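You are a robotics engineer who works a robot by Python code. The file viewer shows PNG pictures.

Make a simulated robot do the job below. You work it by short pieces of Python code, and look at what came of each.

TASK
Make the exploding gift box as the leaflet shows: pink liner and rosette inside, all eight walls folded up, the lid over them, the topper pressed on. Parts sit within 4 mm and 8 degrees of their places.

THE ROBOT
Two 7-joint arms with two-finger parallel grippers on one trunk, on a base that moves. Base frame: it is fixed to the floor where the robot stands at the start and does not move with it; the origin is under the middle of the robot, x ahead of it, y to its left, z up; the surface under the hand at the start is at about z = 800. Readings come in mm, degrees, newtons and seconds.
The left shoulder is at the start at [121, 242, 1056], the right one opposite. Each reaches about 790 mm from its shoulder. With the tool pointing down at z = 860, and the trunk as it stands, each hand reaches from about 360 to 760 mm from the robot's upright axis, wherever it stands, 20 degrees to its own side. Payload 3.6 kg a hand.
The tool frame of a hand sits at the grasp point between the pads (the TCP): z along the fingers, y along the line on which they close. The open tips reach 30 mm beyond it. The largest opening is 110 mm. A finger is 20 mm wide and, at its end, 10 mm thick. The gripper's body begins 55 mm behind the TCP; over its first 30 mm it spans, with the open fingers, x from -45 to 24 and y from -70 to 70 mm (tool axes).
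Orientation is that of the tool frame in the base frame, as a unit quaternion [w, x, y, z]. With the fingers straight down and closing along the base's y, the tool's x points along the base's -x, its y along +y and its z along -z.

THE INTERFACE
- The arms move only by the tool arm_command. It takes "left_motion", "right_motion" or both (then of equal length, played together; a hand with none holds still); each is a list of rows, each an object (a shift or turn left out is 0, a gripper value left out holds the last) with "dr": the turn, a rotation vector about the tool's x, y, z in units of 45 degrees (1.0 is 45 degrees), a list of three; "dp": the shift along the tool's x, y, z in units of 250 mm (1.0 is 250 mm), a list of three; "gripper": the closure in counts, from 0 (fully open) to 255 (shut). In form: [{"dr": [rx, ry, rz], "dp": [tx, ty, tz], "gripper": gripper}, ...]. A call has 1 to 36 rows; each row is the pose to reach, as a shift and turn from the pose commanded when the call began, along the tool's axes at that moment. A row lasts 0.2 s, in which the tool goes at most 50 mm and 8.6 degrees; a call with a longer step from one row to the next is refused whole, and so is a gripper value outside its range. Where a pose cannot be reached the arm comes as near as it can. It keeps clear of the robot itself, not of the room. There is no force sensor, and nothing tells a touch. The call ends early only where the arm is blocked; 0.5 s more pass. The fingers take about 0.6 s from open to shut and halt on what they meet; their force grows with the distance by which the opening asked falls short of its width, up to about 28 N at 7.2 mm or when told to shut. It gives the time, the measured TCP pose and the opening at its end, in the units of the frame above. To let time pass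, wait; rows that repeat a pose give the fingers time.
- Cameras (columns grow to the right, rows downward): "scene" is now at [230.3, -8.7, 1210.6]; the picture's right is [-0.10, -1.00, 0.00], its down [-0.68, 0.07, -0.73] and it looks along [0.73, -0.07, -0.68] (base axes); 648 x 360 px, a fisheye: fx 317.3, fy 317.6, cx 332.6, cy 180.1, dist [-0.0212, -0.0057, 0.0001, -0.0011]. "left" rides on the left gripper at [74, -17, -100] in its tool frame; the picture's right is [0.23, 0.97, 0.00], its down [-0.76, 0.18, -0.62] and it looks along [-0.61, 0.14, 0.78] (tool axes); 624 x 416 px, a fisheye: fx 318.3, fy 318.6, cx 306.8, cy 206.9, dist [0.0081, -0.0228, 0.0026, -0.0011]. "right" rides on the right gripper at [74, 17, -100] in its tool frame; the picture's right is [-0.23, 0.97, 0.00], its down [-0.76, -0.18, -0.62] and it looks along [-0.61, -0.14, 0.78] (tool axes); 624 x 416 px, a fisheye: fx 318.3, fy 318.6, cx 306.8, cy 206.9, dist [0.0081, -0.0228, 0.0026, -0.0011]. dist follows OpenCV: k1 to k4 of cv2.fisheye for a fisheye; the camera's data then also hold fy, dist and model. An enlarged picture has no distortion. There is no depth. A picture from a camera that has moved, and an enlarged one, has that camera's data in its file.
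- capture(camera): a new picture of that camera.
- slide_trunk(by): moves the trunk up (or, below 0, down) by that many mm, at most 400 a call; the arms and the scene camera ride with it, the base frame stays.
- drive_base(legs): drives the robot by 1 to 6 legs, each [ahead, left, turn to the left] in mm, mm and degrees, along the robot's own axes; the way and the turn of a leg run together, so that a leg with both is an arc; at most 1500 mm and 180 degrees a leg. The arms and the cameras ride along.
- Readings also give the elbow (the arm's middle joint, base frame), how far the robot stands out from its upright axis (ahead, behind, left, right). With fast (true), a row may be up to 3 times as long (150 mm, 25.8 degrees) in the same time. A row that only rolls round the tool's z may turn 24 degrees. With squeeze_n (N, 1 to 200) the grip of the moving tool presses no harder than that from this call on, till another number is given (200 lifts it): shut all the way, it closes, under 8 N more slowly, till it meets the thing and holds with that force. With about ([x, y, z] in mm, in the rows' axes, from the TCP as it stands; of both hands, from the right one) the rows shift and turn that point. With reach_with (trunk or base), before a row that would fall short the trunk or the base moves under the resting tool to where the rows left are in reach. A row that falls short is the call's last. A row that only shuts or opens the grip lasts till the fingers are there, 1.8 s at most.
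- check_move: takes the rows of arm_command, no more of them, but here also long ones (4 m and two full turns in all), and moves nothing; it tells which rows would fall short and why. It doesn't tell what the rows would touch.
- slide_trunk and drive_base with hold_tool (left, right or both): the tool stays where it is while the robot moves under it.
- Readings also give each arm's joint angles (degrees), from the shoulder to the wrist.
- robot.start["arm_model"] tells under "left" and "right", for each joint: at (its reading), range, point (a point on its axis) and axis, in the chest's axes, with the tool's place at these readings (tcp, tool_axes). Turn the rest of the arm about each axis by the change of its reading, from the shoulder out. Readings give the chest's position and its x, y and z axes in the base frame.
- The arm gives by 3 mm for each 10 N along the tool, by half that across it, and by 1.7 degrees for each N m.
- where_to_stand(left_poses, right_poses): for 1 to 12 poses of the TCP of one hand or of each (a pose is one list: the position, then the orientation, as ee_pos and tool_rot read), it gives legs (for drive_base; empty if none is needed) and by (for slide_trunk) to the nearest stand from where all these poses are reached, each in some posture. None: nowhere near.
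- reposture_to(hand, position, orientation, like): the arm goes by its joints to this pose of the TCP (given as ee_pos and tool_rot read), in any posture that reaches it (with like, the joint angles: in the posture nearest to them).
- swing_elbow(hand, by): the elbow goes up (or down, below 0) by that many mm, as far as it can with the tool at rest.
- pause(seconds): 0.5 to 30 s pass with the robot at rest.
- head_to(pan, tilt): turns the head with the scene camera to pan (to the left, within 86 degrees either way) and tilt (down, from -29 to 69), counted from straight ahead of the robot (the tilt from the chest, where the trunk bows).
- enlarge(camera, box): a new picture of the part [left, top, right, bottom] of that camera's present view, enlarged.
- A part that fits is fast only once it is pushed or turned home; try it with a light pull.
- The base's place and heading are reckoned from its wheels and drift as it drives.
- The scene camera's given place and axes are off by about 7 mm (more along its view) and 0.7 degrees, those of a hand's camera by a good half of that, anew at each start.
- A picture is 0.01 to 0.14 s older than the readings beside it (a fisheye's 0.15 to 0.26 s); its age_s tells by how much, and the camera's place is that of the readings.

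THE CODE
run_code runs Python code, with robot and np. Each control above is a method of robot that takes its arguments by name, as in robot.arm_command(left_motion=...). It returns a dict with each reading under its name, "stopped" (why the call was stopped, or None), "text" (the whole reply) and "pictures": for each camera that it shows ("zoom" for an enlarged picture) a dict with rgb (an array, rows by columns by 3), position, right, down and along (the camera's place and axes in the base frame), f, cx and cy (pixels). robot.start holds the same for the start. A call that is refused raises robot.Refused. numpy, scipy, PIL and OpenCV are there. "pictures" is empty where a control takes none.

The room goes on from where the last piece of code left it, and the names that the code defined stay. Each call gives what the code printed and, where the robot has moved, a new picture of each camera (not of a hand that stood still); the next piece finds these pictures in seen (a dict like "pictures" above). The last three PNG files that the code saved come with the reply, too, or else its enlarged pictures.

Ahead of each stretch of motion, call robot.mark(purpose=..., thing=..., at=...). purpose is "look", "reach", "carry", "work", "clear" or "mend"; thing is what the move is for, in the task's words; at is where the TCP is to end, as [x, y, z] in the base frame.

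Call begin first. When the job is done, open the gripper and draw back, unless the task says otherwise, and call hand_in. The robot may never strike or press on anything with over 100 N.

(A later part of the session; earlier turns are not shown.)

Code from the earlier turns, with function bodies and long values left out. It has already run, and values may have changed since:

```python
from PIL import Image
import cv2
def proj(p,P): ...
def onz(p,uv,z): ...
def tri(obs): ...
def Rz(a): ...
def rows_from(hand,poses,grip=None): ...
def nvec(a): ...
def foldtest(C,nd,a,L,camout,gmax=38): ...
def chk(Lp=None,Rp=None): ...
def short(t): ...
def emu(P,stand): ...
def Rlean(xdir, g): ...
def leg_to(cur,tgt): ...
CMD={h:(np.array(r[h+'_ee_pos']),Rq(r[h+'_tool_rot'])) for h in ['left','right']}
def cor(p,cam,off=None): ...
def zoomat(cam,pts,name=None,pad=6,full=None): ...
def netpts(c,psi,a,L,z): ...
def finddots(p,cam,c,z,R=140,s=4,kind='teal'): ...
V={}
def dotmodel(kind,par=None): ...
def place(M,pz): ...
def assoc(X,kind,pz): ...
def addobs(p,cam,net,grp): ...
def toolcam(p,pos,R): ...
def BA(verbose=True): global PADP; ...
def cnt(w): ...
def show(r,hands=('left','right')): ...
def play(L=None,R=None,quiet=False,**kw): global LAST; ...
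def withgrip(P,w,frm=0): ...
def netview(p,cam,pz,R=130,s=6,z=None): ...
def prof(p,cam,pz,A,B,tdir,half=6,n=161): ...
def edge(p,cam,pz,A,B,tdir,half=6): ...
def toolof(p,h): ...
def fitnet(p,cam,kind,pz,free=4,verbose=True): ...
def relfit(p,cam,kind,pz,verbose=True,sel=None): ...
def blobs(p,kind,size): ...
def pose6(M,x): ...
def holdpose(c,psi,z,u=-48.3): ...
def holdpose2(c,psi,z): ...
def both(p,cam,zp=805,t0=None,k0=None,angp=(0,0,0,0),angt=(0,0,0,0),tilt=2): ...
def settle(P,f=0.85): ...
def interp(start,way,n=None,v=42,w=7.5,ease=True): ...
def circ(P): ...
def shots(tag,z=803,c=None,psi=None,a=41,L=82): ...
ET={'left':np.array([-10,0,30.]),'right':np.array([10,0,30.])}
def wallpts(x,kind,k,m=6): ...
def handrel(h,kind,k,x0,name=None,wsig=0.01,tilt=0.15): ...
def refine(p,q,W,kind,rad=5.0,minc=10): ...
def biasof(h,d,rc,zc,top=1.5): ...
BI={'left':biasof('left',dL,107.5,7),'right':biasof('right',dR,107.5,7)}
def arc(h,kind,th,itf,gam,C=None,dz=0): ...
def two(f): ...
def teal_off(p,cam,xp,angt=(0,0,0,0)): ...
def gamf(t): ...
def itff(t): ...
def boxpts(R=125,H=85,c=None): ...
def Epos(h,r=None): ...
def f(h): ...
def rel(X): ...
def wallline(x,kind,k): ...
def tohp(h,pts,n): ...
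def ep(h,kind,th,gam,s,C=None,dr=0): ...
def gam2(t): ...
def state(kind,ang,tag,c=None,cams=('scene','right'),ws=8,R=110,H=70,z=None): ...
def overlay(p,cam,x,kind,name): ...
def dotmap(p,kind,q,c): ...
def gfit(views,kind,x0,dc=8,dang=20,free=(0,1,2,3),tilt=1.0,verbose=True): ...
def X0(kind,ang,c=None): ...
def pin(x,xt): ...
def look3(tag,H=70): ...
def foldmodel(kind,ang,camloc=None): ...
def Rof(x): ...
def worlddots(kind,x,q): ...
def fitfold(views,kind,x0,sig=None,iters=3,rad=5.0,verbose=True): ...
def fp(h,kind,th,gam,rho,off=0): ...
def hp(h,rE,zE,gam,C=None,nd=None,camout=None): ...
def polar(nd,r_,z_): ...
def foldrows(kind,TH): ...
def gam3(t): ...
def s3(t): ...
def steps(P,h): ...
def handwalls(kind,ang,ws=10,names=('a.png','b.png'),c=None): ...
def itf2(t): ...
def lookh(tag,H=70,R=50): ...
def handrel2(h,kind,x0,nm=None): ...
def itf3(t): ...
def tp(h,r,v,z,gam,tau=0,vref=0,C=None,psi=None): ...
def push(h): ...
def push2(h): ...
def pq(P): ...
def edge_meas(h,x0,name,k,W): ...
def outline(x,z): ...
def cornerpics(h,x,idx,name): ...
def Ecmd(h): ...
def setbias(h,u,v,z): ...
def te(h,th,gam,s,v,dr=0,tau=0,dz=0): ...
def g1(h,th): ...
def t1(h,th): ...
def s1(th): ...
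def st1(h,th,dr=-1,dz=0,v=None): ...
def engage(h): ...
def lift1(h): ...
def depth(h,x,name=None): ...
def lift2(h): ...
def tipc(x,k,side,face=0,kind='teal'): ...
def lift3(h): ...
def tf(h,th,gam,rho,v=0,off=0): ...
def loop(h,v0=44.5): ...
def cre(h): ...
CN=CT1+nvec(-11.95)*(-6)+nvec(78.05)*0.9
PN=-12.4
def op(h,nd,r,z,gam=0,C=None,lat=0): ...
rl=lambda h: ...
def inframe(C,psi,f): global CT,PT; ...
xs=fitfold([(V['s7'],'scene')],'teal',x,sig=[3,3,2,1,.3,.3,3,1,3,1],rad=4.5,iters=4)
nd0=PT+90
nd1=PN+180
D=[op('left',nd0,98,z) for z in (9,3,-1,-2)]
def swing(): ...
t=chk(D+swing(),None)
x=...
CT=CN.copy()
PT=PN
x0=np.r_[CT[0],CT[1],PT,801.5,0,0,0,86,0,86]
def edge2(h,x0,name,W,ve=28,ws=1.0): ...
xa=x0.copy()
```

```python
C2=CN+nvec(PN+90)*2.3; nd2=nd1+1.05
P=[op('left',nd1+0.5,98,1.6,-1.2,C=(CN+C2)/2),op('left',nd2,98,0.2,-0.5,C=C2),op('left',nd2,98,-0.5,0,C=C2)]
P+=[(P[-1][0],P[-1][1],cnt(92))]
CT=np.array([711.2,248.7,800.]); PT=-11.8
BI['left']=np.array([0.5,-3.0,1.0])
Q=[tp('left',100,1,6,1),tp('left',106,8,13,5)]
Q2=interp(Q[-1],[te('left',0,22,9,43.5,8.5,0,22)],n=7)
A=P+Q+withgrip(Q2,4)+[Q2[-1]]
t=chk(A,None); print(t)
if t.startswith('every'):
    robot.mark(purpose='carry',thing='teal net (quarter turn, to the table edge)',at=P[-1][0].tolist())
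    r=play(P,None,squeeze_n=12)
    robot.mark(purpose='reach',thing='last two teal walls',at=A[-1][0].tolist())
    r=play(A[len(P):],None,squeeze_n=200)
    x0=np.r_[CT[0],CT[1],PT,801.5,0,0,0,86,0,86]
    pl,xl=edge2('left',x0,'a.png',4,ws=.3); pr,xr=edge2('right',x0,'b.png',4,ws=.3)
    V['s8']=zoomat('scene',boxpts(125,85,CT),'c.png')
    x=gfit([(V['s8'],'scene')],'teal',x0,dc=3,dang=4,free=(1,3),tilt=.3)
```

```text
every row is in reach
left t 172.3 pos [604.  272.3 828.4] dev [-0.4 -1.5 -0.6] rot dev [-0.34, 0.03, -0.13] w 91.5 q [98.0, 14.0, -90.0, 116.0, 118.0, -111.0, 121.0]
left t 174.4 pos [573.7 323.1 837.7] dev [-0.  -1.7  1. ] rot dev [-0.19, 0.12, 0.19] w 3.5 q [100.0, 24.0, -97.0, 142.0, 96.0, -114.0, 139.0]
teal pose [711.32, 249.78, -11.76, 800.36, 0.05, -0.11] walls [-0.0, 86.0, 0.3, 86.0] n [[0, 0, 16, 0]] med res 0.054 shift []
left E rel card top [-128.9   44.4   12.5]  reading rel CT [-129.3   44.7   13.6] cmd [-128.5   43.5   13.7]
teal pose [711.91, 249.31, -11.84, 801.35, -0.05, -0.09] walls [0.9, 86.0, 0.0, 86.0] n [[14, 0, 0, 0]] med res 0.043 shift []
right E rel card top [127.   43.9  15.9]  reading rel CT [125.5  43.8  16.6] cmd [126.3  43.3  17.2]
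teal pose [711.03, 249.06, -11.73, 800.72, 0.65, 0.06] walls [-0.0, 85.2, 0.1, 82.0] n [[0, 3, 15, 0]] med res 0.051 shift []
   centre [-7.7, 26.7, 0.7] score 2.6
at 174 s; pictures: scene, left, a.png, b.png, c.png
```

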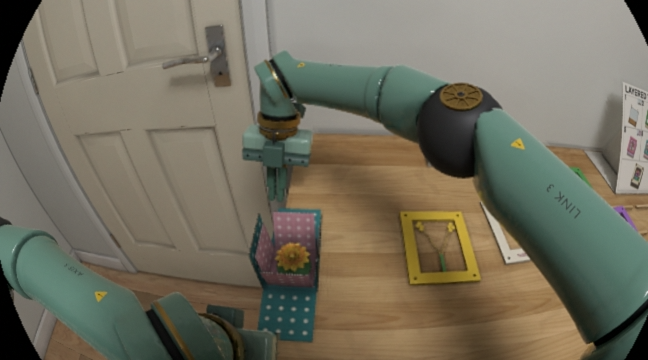

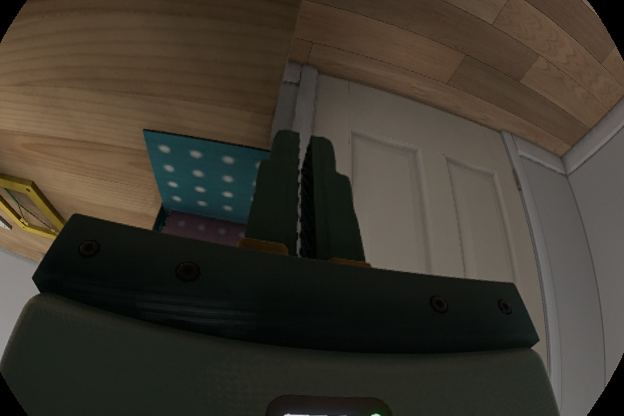

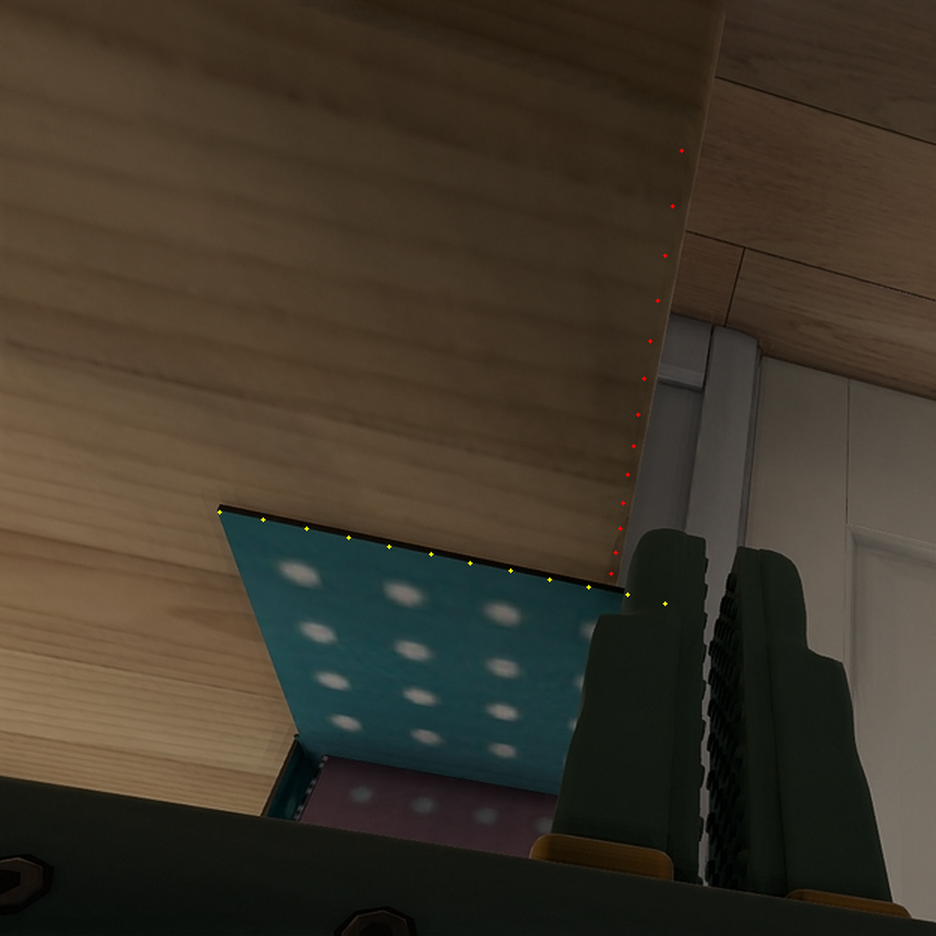

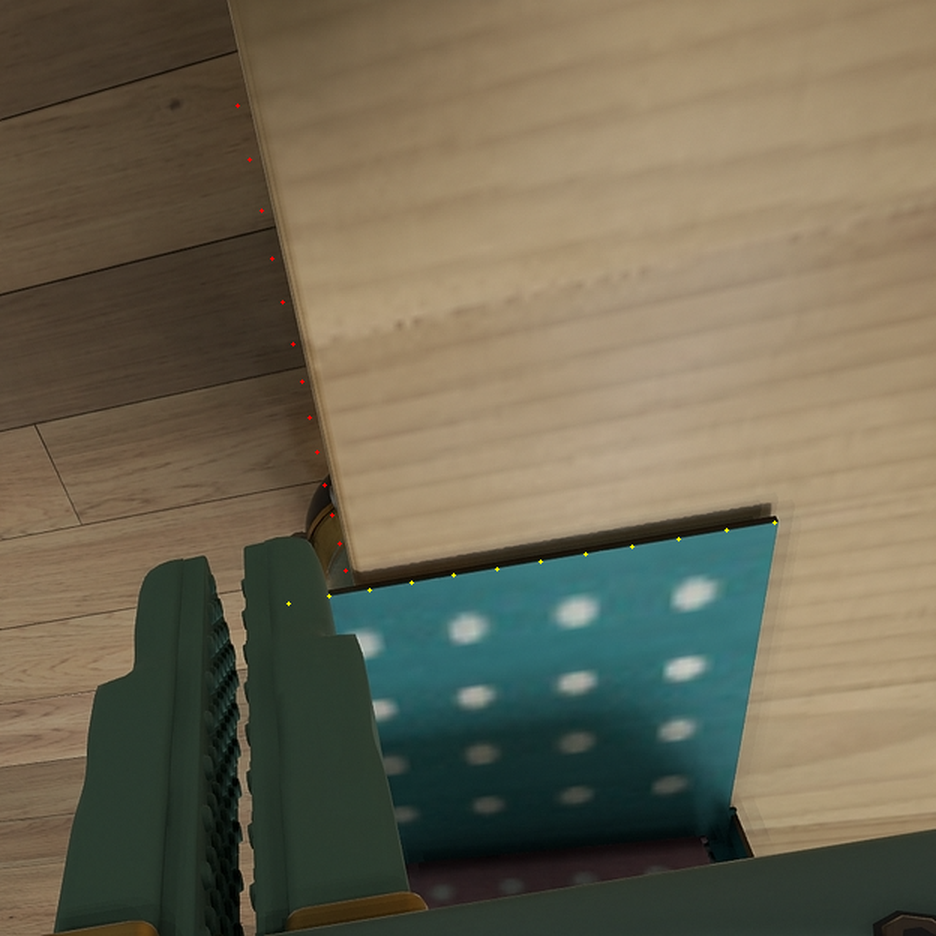

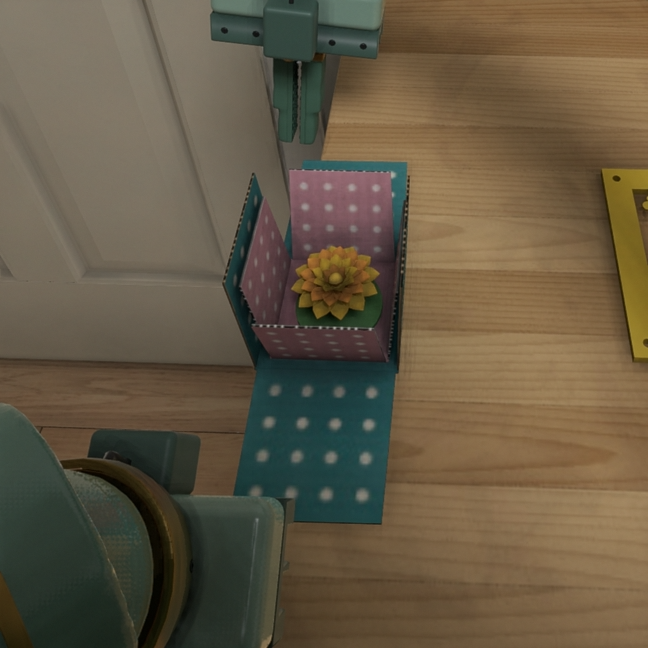

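```python
CT=np.array([711.3,249.3,800.]); PT=-11.8
V['s9']=zoomat('scene',boxpts(48,70,CT))
vs=[(V['s9'],'scene')]
xt=fitfold([(V['s8'],'scene')],'teal',np.r_[CT[0],CT[1],PT,801.3,0,0,0,86,0,86],sig=[3,3,2,.5,.1,.1,.01,2,.3,2],rad=4.5,iters=4)
xp=gfit(vs,'pink',np.r_[xt[0],xt[1],xt[2],xt[3]+1.5,0,0,74,84,74,84],dc=3,dang=5,tilt=.1)
xp=fitfold(vs,'pink',np.r_[xp[0],xp[1],xp[2],xt[3]+1.5,0,0,xp[6:]],sig=[3,3,2,.2,.1,.1,3,3,3,3],rad=4.5,iters=4)
print('liner off',(Rz(-PT)@(xp[[0,1,3]]-xt[[0,1,3]])).round(1),xp[2]-xt[2])
im=V['s9']['rgb'].copy(); q=cor(V['s9'],'scene')
a=np.radians(np.arange(0,360,6))
for uv in proj(q,np.c_[xt[0]+26.7*np.cos(a),xt[1]+26.7*np.sin(a),0*a+xt[3]+3]): cv2.circle(im,(int(uv[0]),int(uv[1])),1,(255,0,0),-1)
for z in (20,25,30,35):
    uv=proj(q,[xt[0],xt[1],800+z])[0]; cv2.circle(im,(int(uv[0]),int(uv[1])),2,(0,0,255),-1)
Image.fromarray(im).resize((im.shape[1]*3//2,im.shape[0]*3//2),Image.LANCZOS).save('a.png')
```

```text
teal pose [710.9, 249.02, -11.74, 801.04, 0.57, 0.01] walls [-0.0, 85.3, 0.2, 86.0] n [[0, 3, 15, 0]] med res 0.045 shift []
pink pose [710.26, 248.64, -12.28, 803.36, -0.03, 0.35] walls [70.6, 83.3, 73.3, 79.0] n [[14, 15, 10, 0]] med res 0.08 shift []
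   centre [-8.4, 26.1, 3.4] score 4.0
pink pose [710.75, 248.67, -12.28, 802.68, -0.04, 0.36] walls [70.5, 83.2, 73.2, 79.0] n [[14, 15, 10, 0]] med res 0.078 shift []
liner off [-0.1 -0.4  1.6] -0.5352207277090777
at 174 s; pictures: a.png
```

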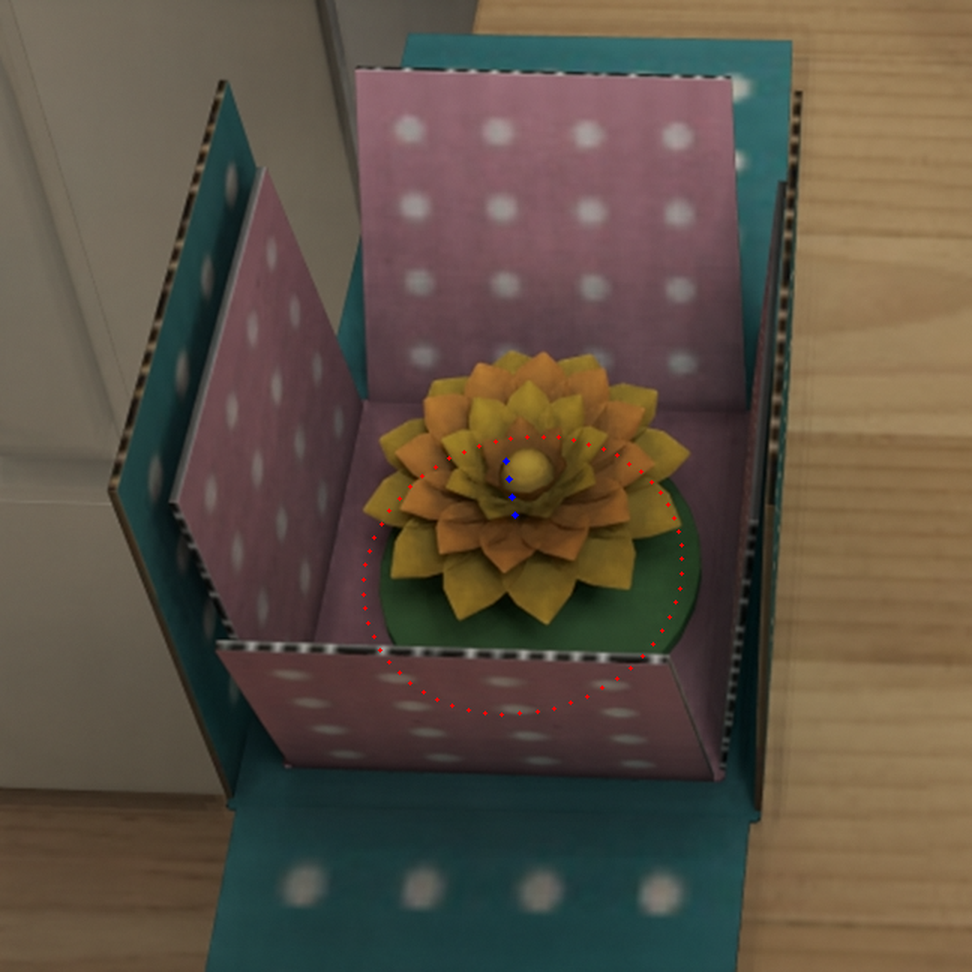

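```python
def local(p,cam,x):
    q=cor(p,cam); R=Rz(x[2]); o=np.array([x[0],x[1],x[3]-1.5]); q=dict(q)
    q['position']=R.T@(q['position']-o)
    for k in ('right','down','along'): q[k]=R.T@q[k]
    return q
xs7=xs.copy(); xs7[2]-=90   # same material frame as now
q7=local(V['s7'],'scene',xs7); q9=local(V['s9'],'scene',xt)
u7=(180+(533+.5)/4-.5,130+(596+.5)/4-.5); u9=((528+.5)/1.5-.5,(470+.5)/1.5-.5)
print(tri([(q7,u7),(q9,u9)]))
for z in (28,30,32,34): print(z,onz(q7,u7,z).round(1),onz(q9,u9,z).round(1))
print([k for k in V.keys()])
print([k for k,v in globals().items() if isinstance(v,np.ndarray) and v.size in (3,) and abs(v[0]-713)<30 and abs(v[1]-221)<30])
```

```text
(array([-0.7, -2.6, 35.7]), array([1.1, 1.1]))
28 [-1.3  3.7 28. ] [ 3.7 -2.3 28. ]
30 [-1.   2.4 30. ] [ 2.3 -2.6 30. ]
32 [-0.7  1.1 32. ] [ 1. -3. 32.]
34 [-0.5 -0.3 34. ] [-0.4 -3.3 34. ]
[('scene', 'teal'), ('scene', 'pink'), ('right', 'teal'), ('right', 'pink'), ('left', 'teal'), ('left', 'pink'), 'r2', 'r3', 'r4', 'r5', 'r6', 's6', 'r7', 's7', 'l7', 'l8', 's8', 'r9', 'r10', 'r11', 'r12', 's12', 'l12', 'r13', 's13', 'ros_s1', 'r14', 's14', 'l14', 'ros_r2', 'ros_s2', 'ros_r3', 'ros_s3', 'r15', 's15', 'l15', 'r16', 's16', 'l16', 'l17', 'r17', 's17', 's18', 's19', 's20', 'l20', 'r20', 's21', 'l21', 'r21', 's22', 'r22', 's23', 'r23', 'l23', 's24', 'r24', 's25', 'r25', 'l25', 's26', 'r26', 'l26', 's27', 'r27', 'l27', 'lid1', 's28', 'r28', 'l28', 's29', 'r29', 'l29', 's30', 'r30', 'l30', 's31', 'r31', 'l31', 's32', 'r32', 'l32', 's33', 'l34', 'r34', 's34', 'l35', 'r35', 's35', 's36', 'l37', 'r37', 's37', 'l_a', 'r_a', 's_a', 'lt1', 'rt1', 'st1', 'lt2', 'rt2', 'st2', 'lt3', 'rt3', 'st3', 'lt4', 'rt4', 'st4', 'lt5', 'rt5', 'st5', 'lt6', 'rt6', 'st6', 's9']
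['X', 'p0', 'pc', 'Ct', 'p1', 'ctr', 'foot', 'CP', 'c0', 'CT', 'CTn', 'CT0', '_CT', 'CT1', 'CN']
at 174 s; pictures: none, as the robot has not moved
```

```python
def sheet(keys,name,h=520):
    ims=[]
    for k in keys:
        im=V[k]['rgb']; print(k,im.shape); ims.append(cv2.copyMakeBorder(im,0,660-im.shape[0],0,660-im.shape[1],cv2.BORDER_CONSTANT))
    Image.fromarray(np.hstack(ims)).save(name)
sheet(['ros_s1','ros_r2','ros_s2'],'a.png'); sheet(['st1','lt3','rt3'],'b.png')
```

```text
ros_s1 (648, 648, 3)
ros_r2 (624, 624, 3)
ros_s2 (648, 648, 3)
st1 (648, 648, 3)
lt3 (624, 624, 3)
rt3 (624, 624, 3)
at 174 s; pictures: a.png, b.png
```

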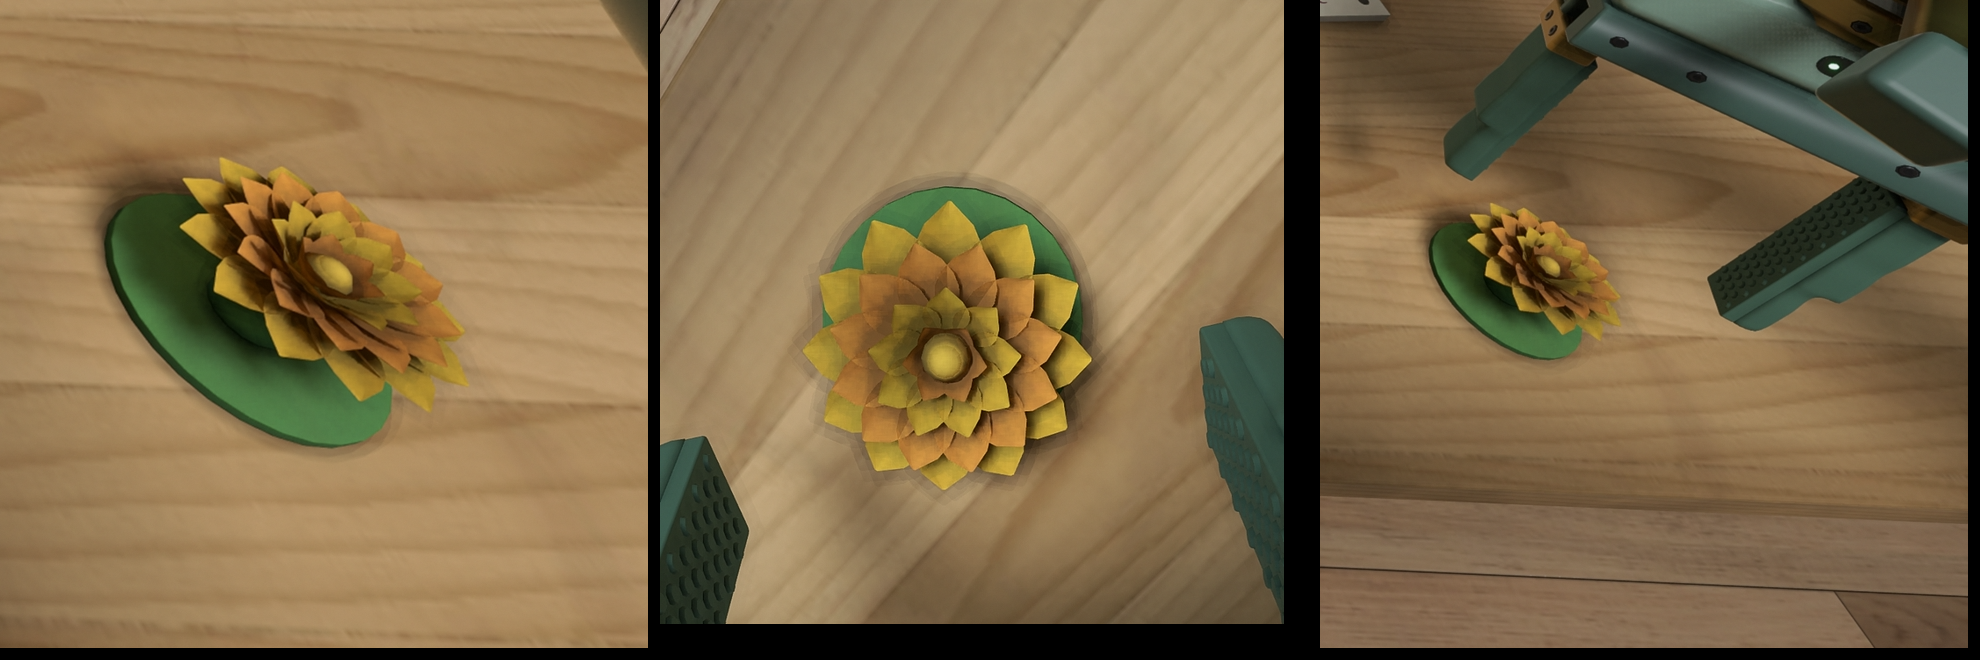

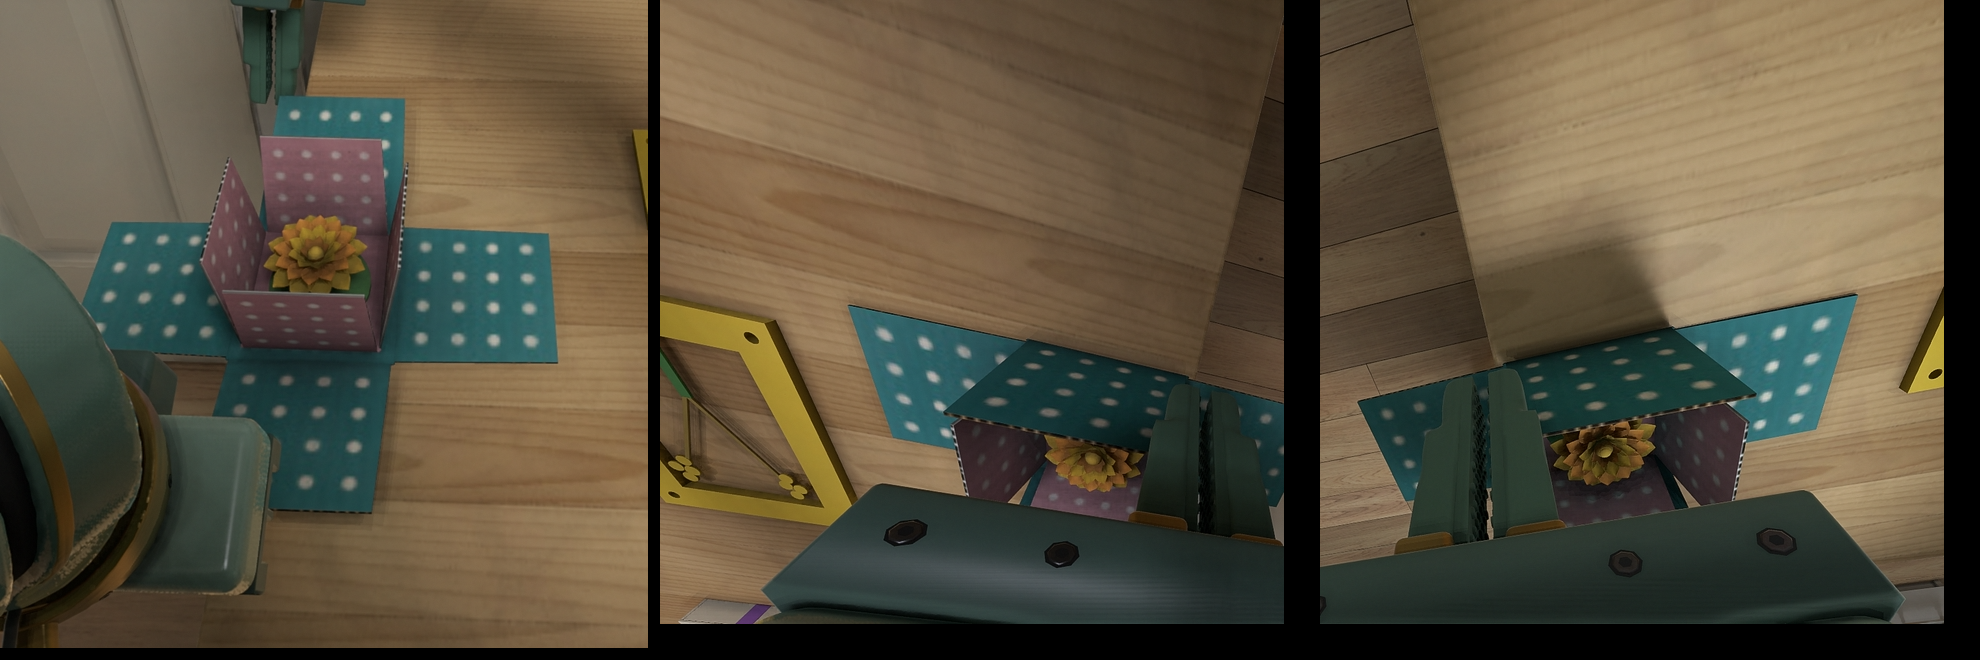

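```python
x3=np.r_[698.3,232.97,-12.01,801.5,0,0,82.1,0,86,0]
obs=[]
for key,cam,uv in (('lt3','left',(1092-660,457)),('rt3','right',(1604-1320,453)),('st3','scene',(320,287))):
    xx=fitfold([(V[key],cam)],'teal',x3,sig=[4,4,2,3,.2,.2,2,.3,2,.3],rad=4.5,iters=4)
    obs.append((local(V[key],cam,xx),uv))
print(tri(obs)); print(tri(obs[:2]))
# earlier scene view with free sight
xx=fitfold([(V['st1'],'scene')],'teal',np.r_[714.45,247.55,-12.13,801.3,0,0,16,0,16,0],sig=[4,4,2,.5,.2,.2,2,.3,2,.3],rad=4.5,iters=4)
for z in (30,32,34,36): print(z,onz(local(V['st1'],'scene',xx),(316,253),z).round(1))
q=cor(V['ros_s1'],'scene')
pts=np.array([onz(q,uv,800) for uv in ((107,250),(122,300),(160,350),(205,395),(260,428),(300,443),(335,447),(370,436))])
A=np.c_[2*pts[:,0],2*pts[:,1],np.ones(len(pts))]; s_=np.linalg.lstsq(A,(pts[:,:2]**2).sum(1),rcond=None)[0]; c=s_[:2]; print(c,np.sqrt(s_[2]+c@c))
for z in (26,28,30,32,34): print(z,(onz(q,(333,273),800+z)[:2]-c).round(1))
```

```text
teal pose [698.01, 233.4, -11.81, 802.99, -0.18, 0.07] walls [82.1, 0.5, 87.2, 0.1] n [[0, 4, 15, 11]] med res 0.112 shift []
teal pose [698.45, 232.31, -12.38, 800.28, 0.1, 0.09] walls [81.8, 2.9, 86.0, 2.3] n [[16, 7, 0, 10]] med res 0.137 shift []
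teal pose [697.81, 233.12, -11.9, 802.3, 0.05, -0.05] walls [82.1, -0.0, 86.9, 0.5] n [[0, 0, 16, 16]] med res 0.115 shift []
(array([-1.1,  0.3, 35.8]), array([0.3, 0.6, 0.8]))
(array([-1.2,  0.8, 36. ]), array([0.1, 0.1]))
teal pose [714.59, 247.56, -12.11, 801.14, -0.03, -0.01] walls [15.8, 0.3, 15.5, 0.3] n [[4, 13, 12, 16]] med res 0.071 shift []
30 [ 1.9 -0.2 30. ]
32 [ 0.5 -0.5 32. ]
34 [-0.9 -0.9 34. ]
36 [-2.3 -1.3 36. ]
[ 487.7 -162.4] 26.89940359454718
26 [ 0.4 -4.5]
28 [ 0.2 -2.4]
30 [-0.1 -0.4]
32 [-0.4  1.7]
34 [-0.6  3.7]
at 174 s; pictures: none, as the robot has not moved
```

```python
p=zoomat('scene',np.array([CT+Rz(PT)@np.array([a,b,c]) for a in (-38,38) for b in (-40,40) for c in (0,15)]),pad=1); V['s10']=p
q=local(p,'scene',xt); im=np.clip(p['rgb']*1.6,0,255).astype(np.uint8); S=1.6
im=cv2.resize(im,None,fx=S,fy=S,interpolation=cv2.INTER_CUBIC)
def dots(P,col,rad=1):
    for uv in proj(q,np.array(P,float)): cv2.circle(im,(int(round((uv[0]+.5)*S-.5)),int(round((uv[1]+.5)*S-.5))),rad,col,-1)
t_=np.linspace(-34.2,34.2,15)
dots([[u,s*34.2,3] for u in t_ for s in (-1,1)]+[[34.2,u,3] for u in t_],(0,255,255),2)
dots([[-41,s*41,1.5] for s in (-1,1)],(255,255,0),3)
dots(np.c_[26.8*np.cos(a),26.8*np.sin(a)-2.8,0*a+5],(255,0,0),1)
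Image.fromarray(im).save('a.png')
```

```text
at 174 s; pictures: a.png
```

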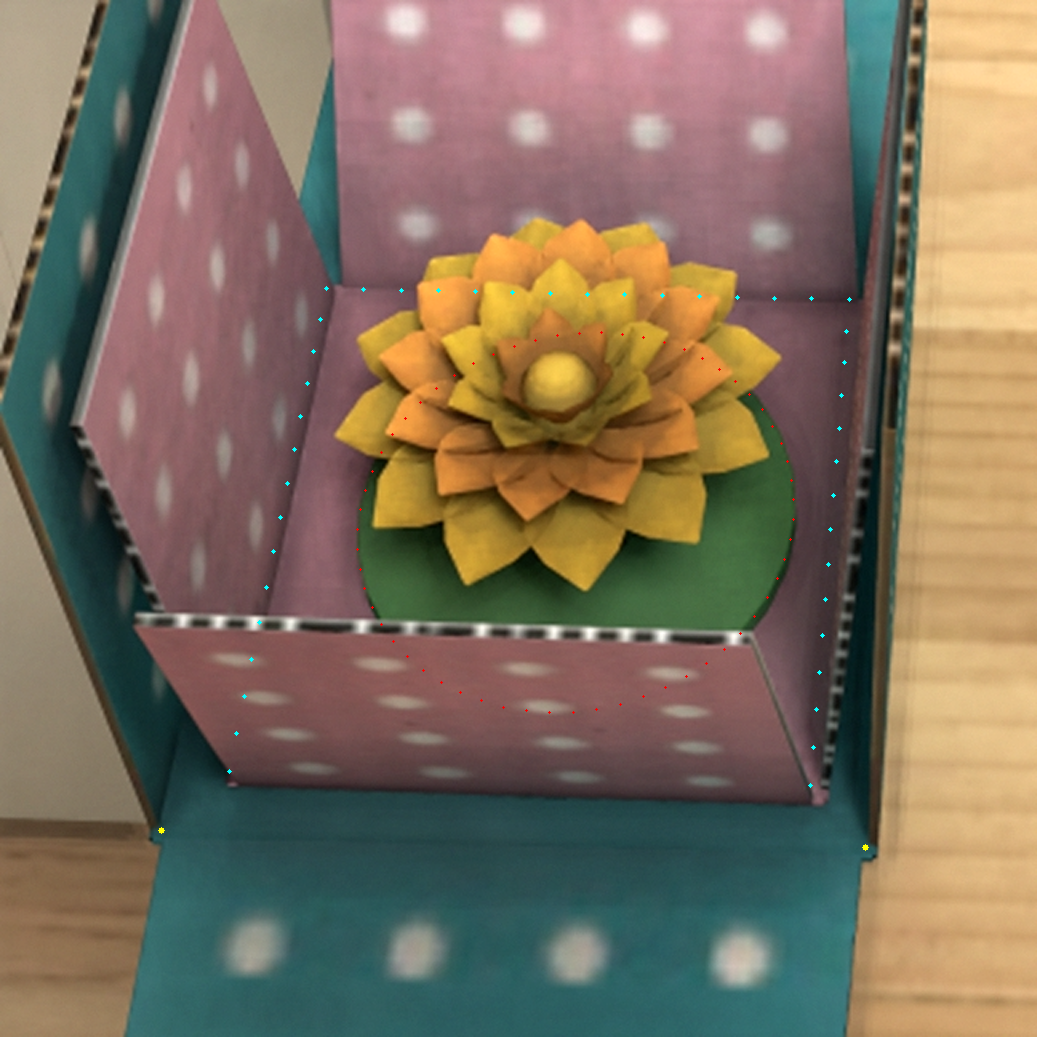

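```python
CT=np.array([711.1,249.2,800.]); PT=-11.8
BI['right']=np.array([0.,0.8,0.])
A=interp(CMD['right'],[tp('right',100,26,72,6),tp('right',45,6,100,1),tp('right',0,0,100,0),tp('right',-10,0,90,0)],n=9,ease=False)
A=withgrip(A,109,1)+[tp('right',-10,0,z,0) for z in (76,68,66.5,66.5)]
t=chk(None,A); print(t)
if t.startswith('every'):
    robot.mark(purpose='mend',thing='rosette (re-centre it with the standing walls)',at=A[-1][0].tolist())
    r=play(None,A)
    V['r11b']=zoomat('right',boxpts(60,85,CT),'b.png');V['s11b']=zoomat('scene',boxpts(70,100,CT),'c.png')
    print((Rz(-PT)@(Epos('right')-CT)).round(1))
```

```text
every row is in reach
right t 177.1 pos [711.1 249.8 897.3] dev [0.  1.4 0.8] rot dev [0.01, 0.11, -0.26] w 108.6 q [124.0, 16.0, -107.0, 98.0, -101.0, 91.0, 68.0]
[-10.2   0.6  67.3]
at 177 s; pictures: scene, right, b.png, c.png
```

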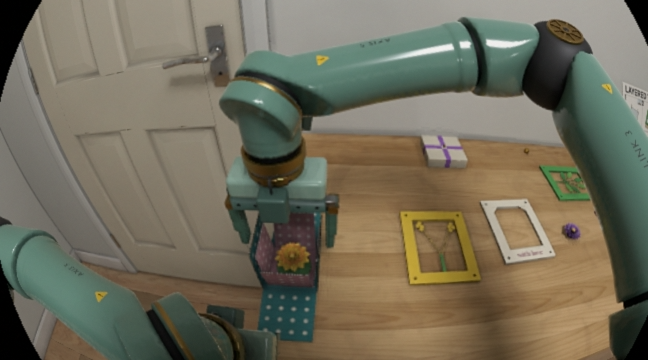

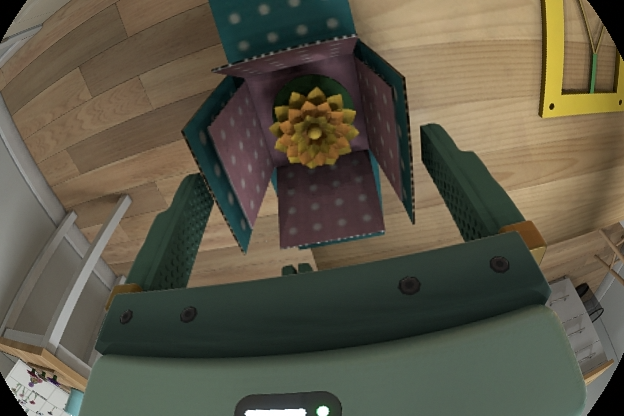

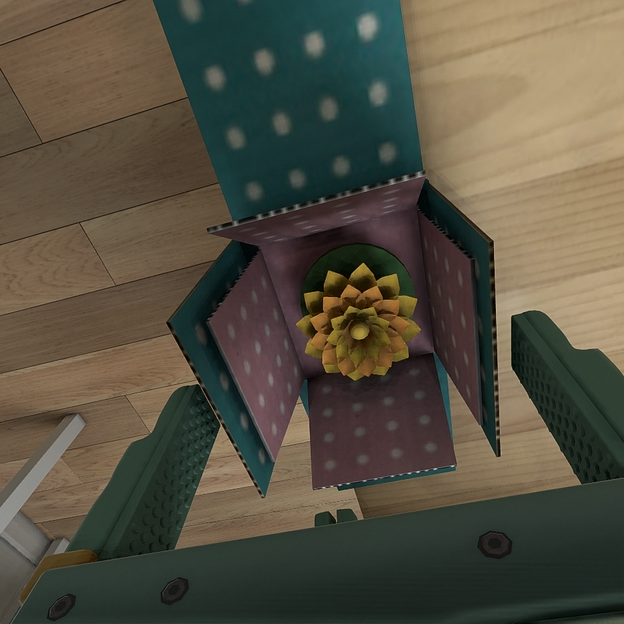

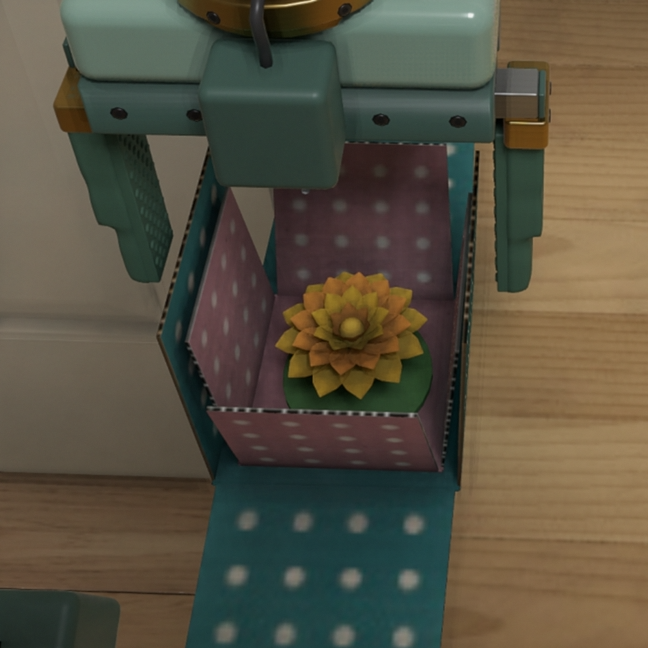

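```python
x0=np.r_[CT[0],CT[1],PT,801.3,0,0,0.5,86,0,86]
xx=fitfold([(V['r11b'],'right')],'teal',x0,sig=[4,4,2,3,.2,.2,.5,2,.3,2],rad=4.5,iters=4)
pt,Rt=toolof(V['r11b'],'right'); dd=Rz(-xx[2])@(pt+Rt@np.array([0,0,30.])-xx[[0,1,3]]); print('tip centre rel',dd.round(1))
dv=float(np.clip(-(dd[1]-1.2),-1.5,1.5)); print(dv)
def sq(w,z): 
    p,R=tp('right',-10,dv,z,0); return (p,R,cnt(w))
S=[sq(100,66.5),sq(93,66.3),sq(85,66.0),sq(77,65.7),sq(69,65.2),sq(62,64.6),sq(56,64.0),sq(51,63.4),sq(47,62.9),sq(43.5,62.6),sq(43.5,62.6)]
t=chk(None,S); print(t)
if t.startswith('every') and abs(dd[1])<3.5:
    r=play(None,S,squeeze_n=8)
    V['r12b']=zoomat('right',boxpts(60,85,CT),'b.png');V['s12b']=zoomat('scene',boxpts(70,100,CT),'c.png')
    xx=gfit([(V['r12b'],'right'),(V['s12b'],'scene')],'teal',np.r_[CT[0],CT[1],PT,801.3,0,0,0.5,107,0,107],dc=3,dang=6,free=(1,3))
```

```text
teal pose [710.8, 247.98, -11.66, 802.56, 0.49, 0.04] walls [-0.0, 85.5, 0.0, 86.0] n [[12, 4, 0, 0]] med res 0.058 shift []
tip centre rel [ 0.5  0.6 65.7]
0.6274632979895388
every row is in reach
right t 187.5 pos [710.4 248.1 893.3] dev [-0.8 -0.9  0.7] rot dev [-0.1, 0.13, -0.37] w 44.0 q [124.0, 16.0, -107.0, 98.0, -101.0, 91.0, 68.0]
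teal pose [709.53, 247.98, -12.06, 801.63, 0.16, -1.42] walls [0.5, 104.3, -0.0, 106.5] n [[1, 0, 0, 12], [0, 4, 0, 12]] med res 0.052 shift [0.8, 0.1, -1.5]
   centre [-9.0, 25.3, 1.6] score 6.1
at 188 s; pictures: scene, right, b.png, c.png
```

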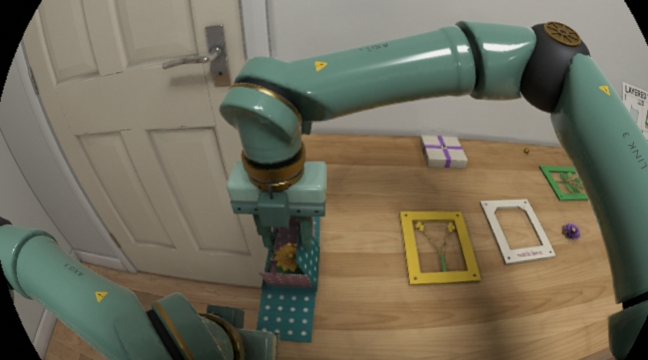

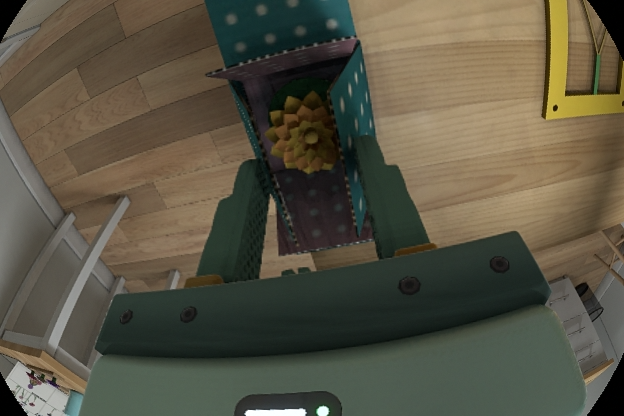

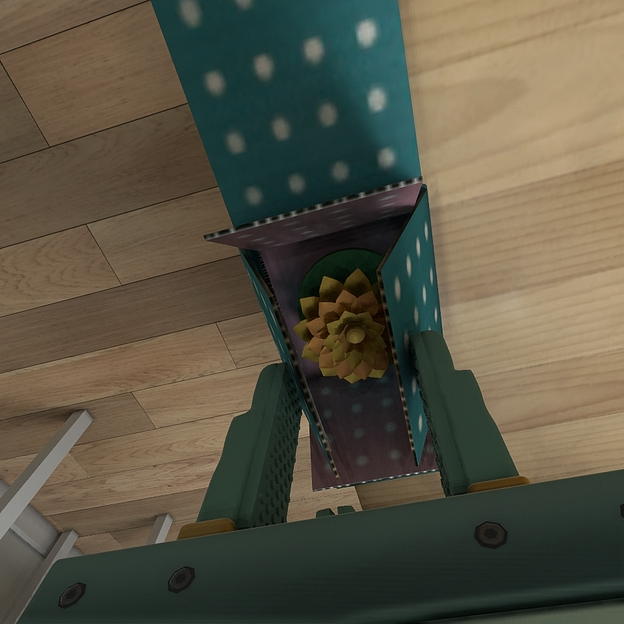

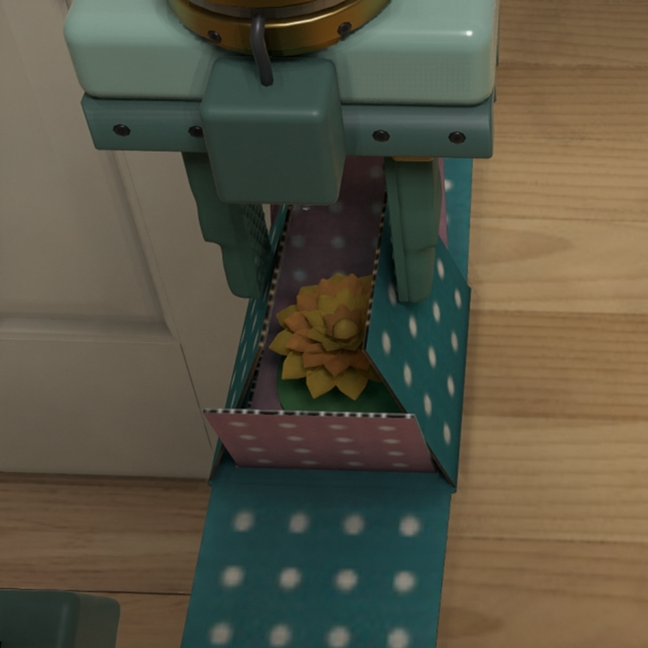

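```python
r=play(None,[sq(38.5,61.8),sq(38.5,61.8)],squeeze_n=8)
V['r13b']=zoomat('right',boxpts(60,85,CT),'b.png');V['s13b']=zoomat('scene',boxpts(70,100,CT),'c.png')
xx=gfit([(V['r13b'],'right'),(V['s13b'],'scene')],'teal',np.r_[CT[0],CT[1],PT,801.3,0,0,0.5,109,0,109],dc=3,dang=6,free=(1,3))
```

```text
right t 188.5 pos [710.9 249.1 891.5] dev [-0.3  0.1 -0.3] rot dev [-0.09, 0.24, -0.37] w 38.3 q [124.0, 16.0, -107.0, 98.0, -101.0, 91.0, 68.0]
teal pose [710.4, 248.82, -12.07, 801.59, 0.05, -0.49] walls [0.5, 109.1, -0.0, 109.6] n [[1, 7, 0, 12], [0, 10, 0, 12]] med res 0.074 shift [-0.2, -0.2, 0.0]
   centre [-8.3, 26.3, 1.6] score 7.1
at 189 s; pictures: scene, right, b.png, c.png
```

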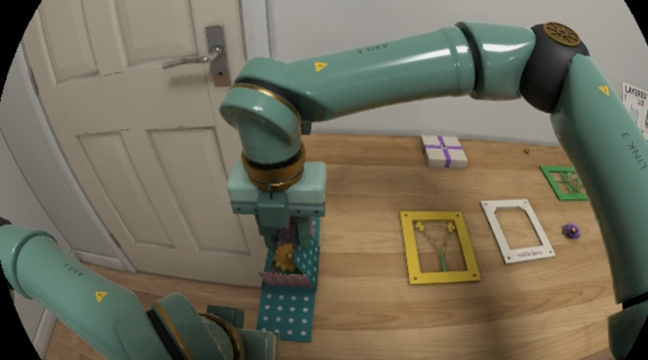

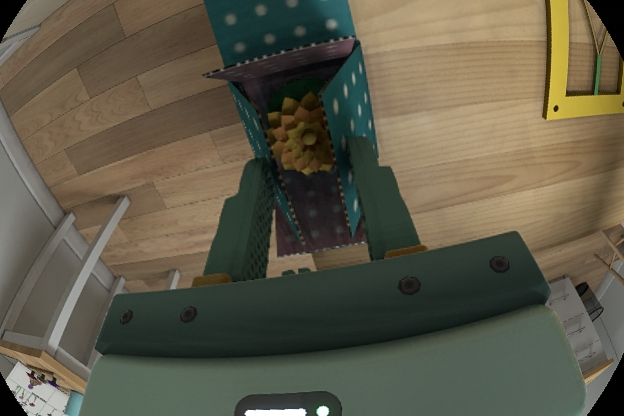

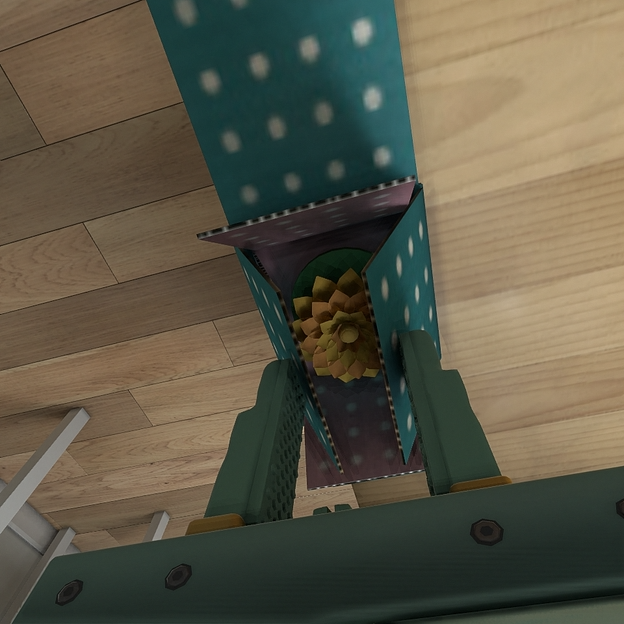

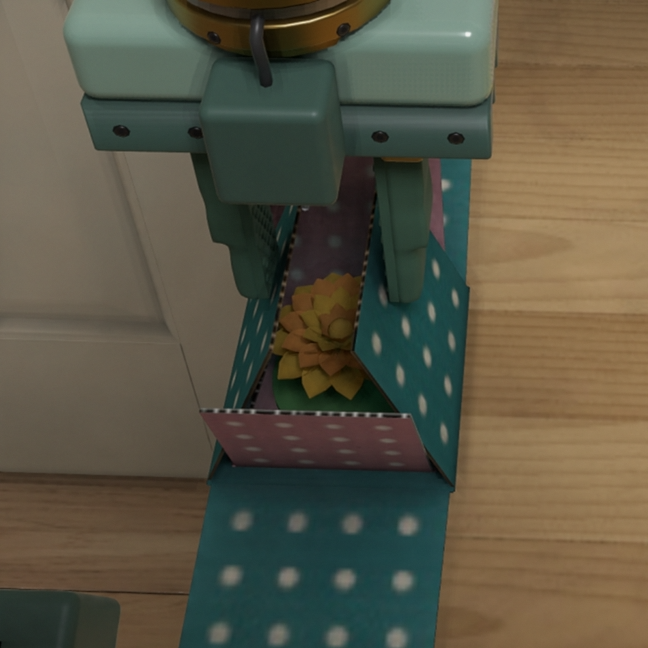

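```python
r=play(None,[sq(32.5,60.7),sq(32.5,60.7)],squeeze_n=4)
V['r14b']=zoomat('right',boxpts(60,85,CT),'b.png');V['s14b']=zoomat('scene',boxpts(70,100,CT),'c.png')
xx=gfit([(V['r14b'],'right'),(V['s14b'],'scene')],'teal',np.r_[CT[0],CT[1],PT,801.3,0,0,0.5,111,0,111],dc=3,dang=6,free=(1,3))
```

```text
right t 189.3 pos [710.4 249.4 891.3] dev [-0.8  0.4  0.6] rot dev [-0.13, -0.1, -0.25] w 36.0 q [124.0, 16.0, -107.0, 98.0, -102.0, 91.0, 68.0]
teal pose [709.76, 249.12, -12.05, 802.12, -0.19, -1.48] walls [0.5, 124.4, 0.5, 109.4] n [[1, 2, 3, 13], [0, 0, 0, 12]] med res 0.051 shift [0.3, -0.4, -0.8]
   centre [-9.0, 26.5, 2.1] score 6.5
at 189 s; pictures: scene, b.png, c.png
```

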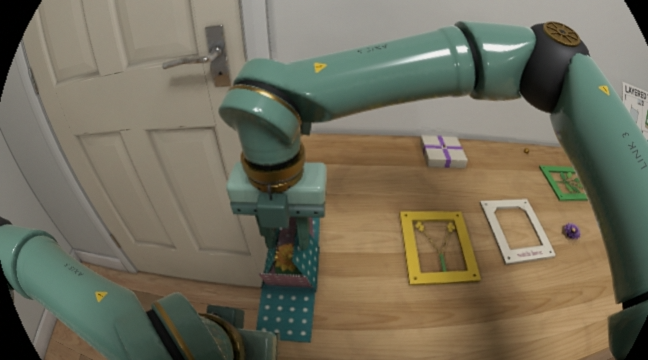

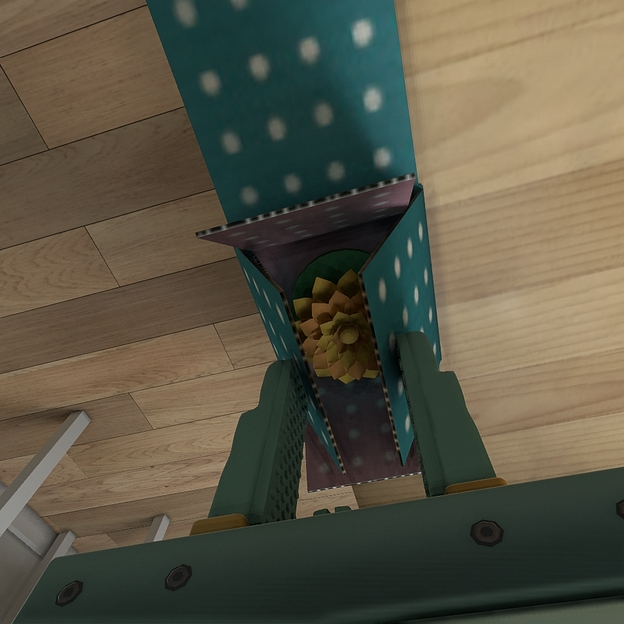

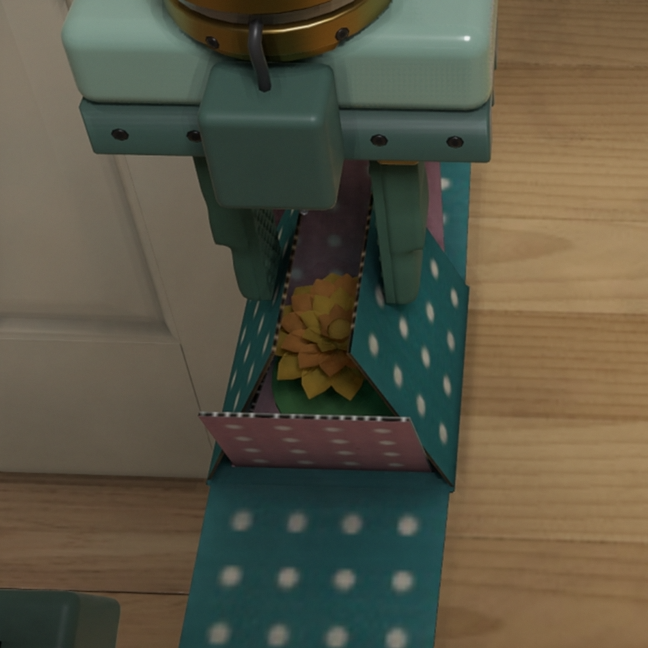

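```python
robot.pause(seconds=12)
CT=np.array([710.4,249.2,800.]); PT=-12.0
O=[sq(106,60.7)]
A=[tp('right',-10,dv,72,0),tp('right',-6,dv,90,0)]
W=interp(A[-1],[tp('right',20,3,101,0),tp('right',60,10,98,2),tp('right',105,28,66,7),te('right',0,11,9,43,5,6,22)],n=9)
A=A+withgrip(W,4,3)+[W[-1]]
t=chk(None,O+A); print(t)
if t.startswith('every'):
    robot.mark(purpose='reach',thing='last two teal walls',at=A[-1][0].tolist())
    r=play(None,O+A,squeeze_n=200)
    x0=np.r_[CT[0],CT[1],PT,801.5,0,0,0,89,0,89]
    pl,xl=edge2('left',x0,'a.png',4,ws=.3); pr,xr=edge2('right',x0,'b.png',4,ws=.3)
    V['s8']=zoomat('scene',boxpts(100,85,CT-nvec(PT)*20))
    xt=fitfold([(V['s8'],'scene')],'teal',x0,sig=[3,3,2,.5,.1,.1,.01,2,.3,2],rad=4.5,iters=4)
    p=zoomat('scene',boxpts(45,75,CT)); V['s10']=p
    xp=gfit([(p,'scene')],'pink',np.r_[xt[0],xt[1],xt[2],xt[3]+1.5,0,0,70,85,70,85],dc=2,dang=5,tilt=.1)
    print('liner off',(Rz(-PT)@(xp[[0,1,3]]-xt[[0,1,3]])).round(1),xp[2]-xt[2])
    def rosview(p,cam,xt,name,S=1.6):
        q=local(p,cam,xt); im=cv2.resize(np.clip(p['rgb']*1.5,0,255).astype(np.uint8),None,fx=S,fy=S,interpolation=cv2.INTER_CUBIC)
        def dots(P,col,rad=1):
            for uv in proj(q,np.array(P,float)): cv2.circle(im,(int(round((uv[0]+.5)*S-.5)),int(round((uv[1]+.5)*S-.5))),rad,col,-1)
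        t_=np.linspace(-34.2,34.2,15); a=np.radians(np.arange(0,360,6))
        dots([[u,s*34.2,3] for u in t_ for s in (-1,1)]+[[s*34.2,u,3] for u in t_ for s in (-1,1)],(0,255,255),2)
        dots([[s2*41,s*41,1.5] for s in (-1,1) for s2 in (-1,1)],(255,255,0),3)
        dots(np.c_[26.8*np.cos(a),26.8*np.sin(a),0*a+5],(255,0,0),1); dots([[0,0,33.3]],(0,0,255),3)
        dots([[s2*38.4,s*41,83] for s in (-1,1) for s2 in (-1,1)],(255,0,255),3)
        Image.fromarray(im).save(name)
    rosview(p,'scene',xt,'c.png')
```

```text
every row is in reach
right t 204.1 pos [857.9 259.5 841.7] dev [-0.1  0.8  1.1] rot dev [-0.35, -0.15, -0.11] w 3.7 q [109.0, -1.0, -110.0, 37.0, -91.0, 100.0, 21.0]
teal pose [710.28, 251.55, -12.14, 800.36, 0.06, -0.01] walls [0.0, 89.0, 0.4, 89.0] n [[0, 0, 13, 0]] med res 0.042 shift []
left E rel card top [-127.8   42.    12.6]  reading rel CT [-128.6   44.    13.7] cmd [-127.8   42.7   13.7]
teal pose [710.48, 250.72, -12.03, 801.39, -0.05, -0.11] walls [0.9, 89.0, 0.0, 89.0] n [[16, 0, 0, 0]] med res 0.065 shift []
right E rel card top [126.8  41.2  13. ]  reading rel CT [126.7  43.8  14.2] cmd [126.7  43.9  13.2]
teal pose [709.98, 250.62, -12.05, 800.97, -0.01, 0.03] walls [-0.0, 89.0, 1.0, 87.7] n [[0, 0, 15, 1]] med res 0.046 shift []
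pink pose [710.16, 250.84, -11.97, 802.69, -0.06, 0.14] walls [70.5, 84.0, 64.8, 74.7] n [[14, 15, 5, 3]] med res 0.091 shift []
   centre [-8.9, 28.2, 2.7] score 3.9
liner off [0.1 0.3 1.7] 0.0784417228035128
at 204 s; pictures: scene, right, a.png, b.png, c.png
```

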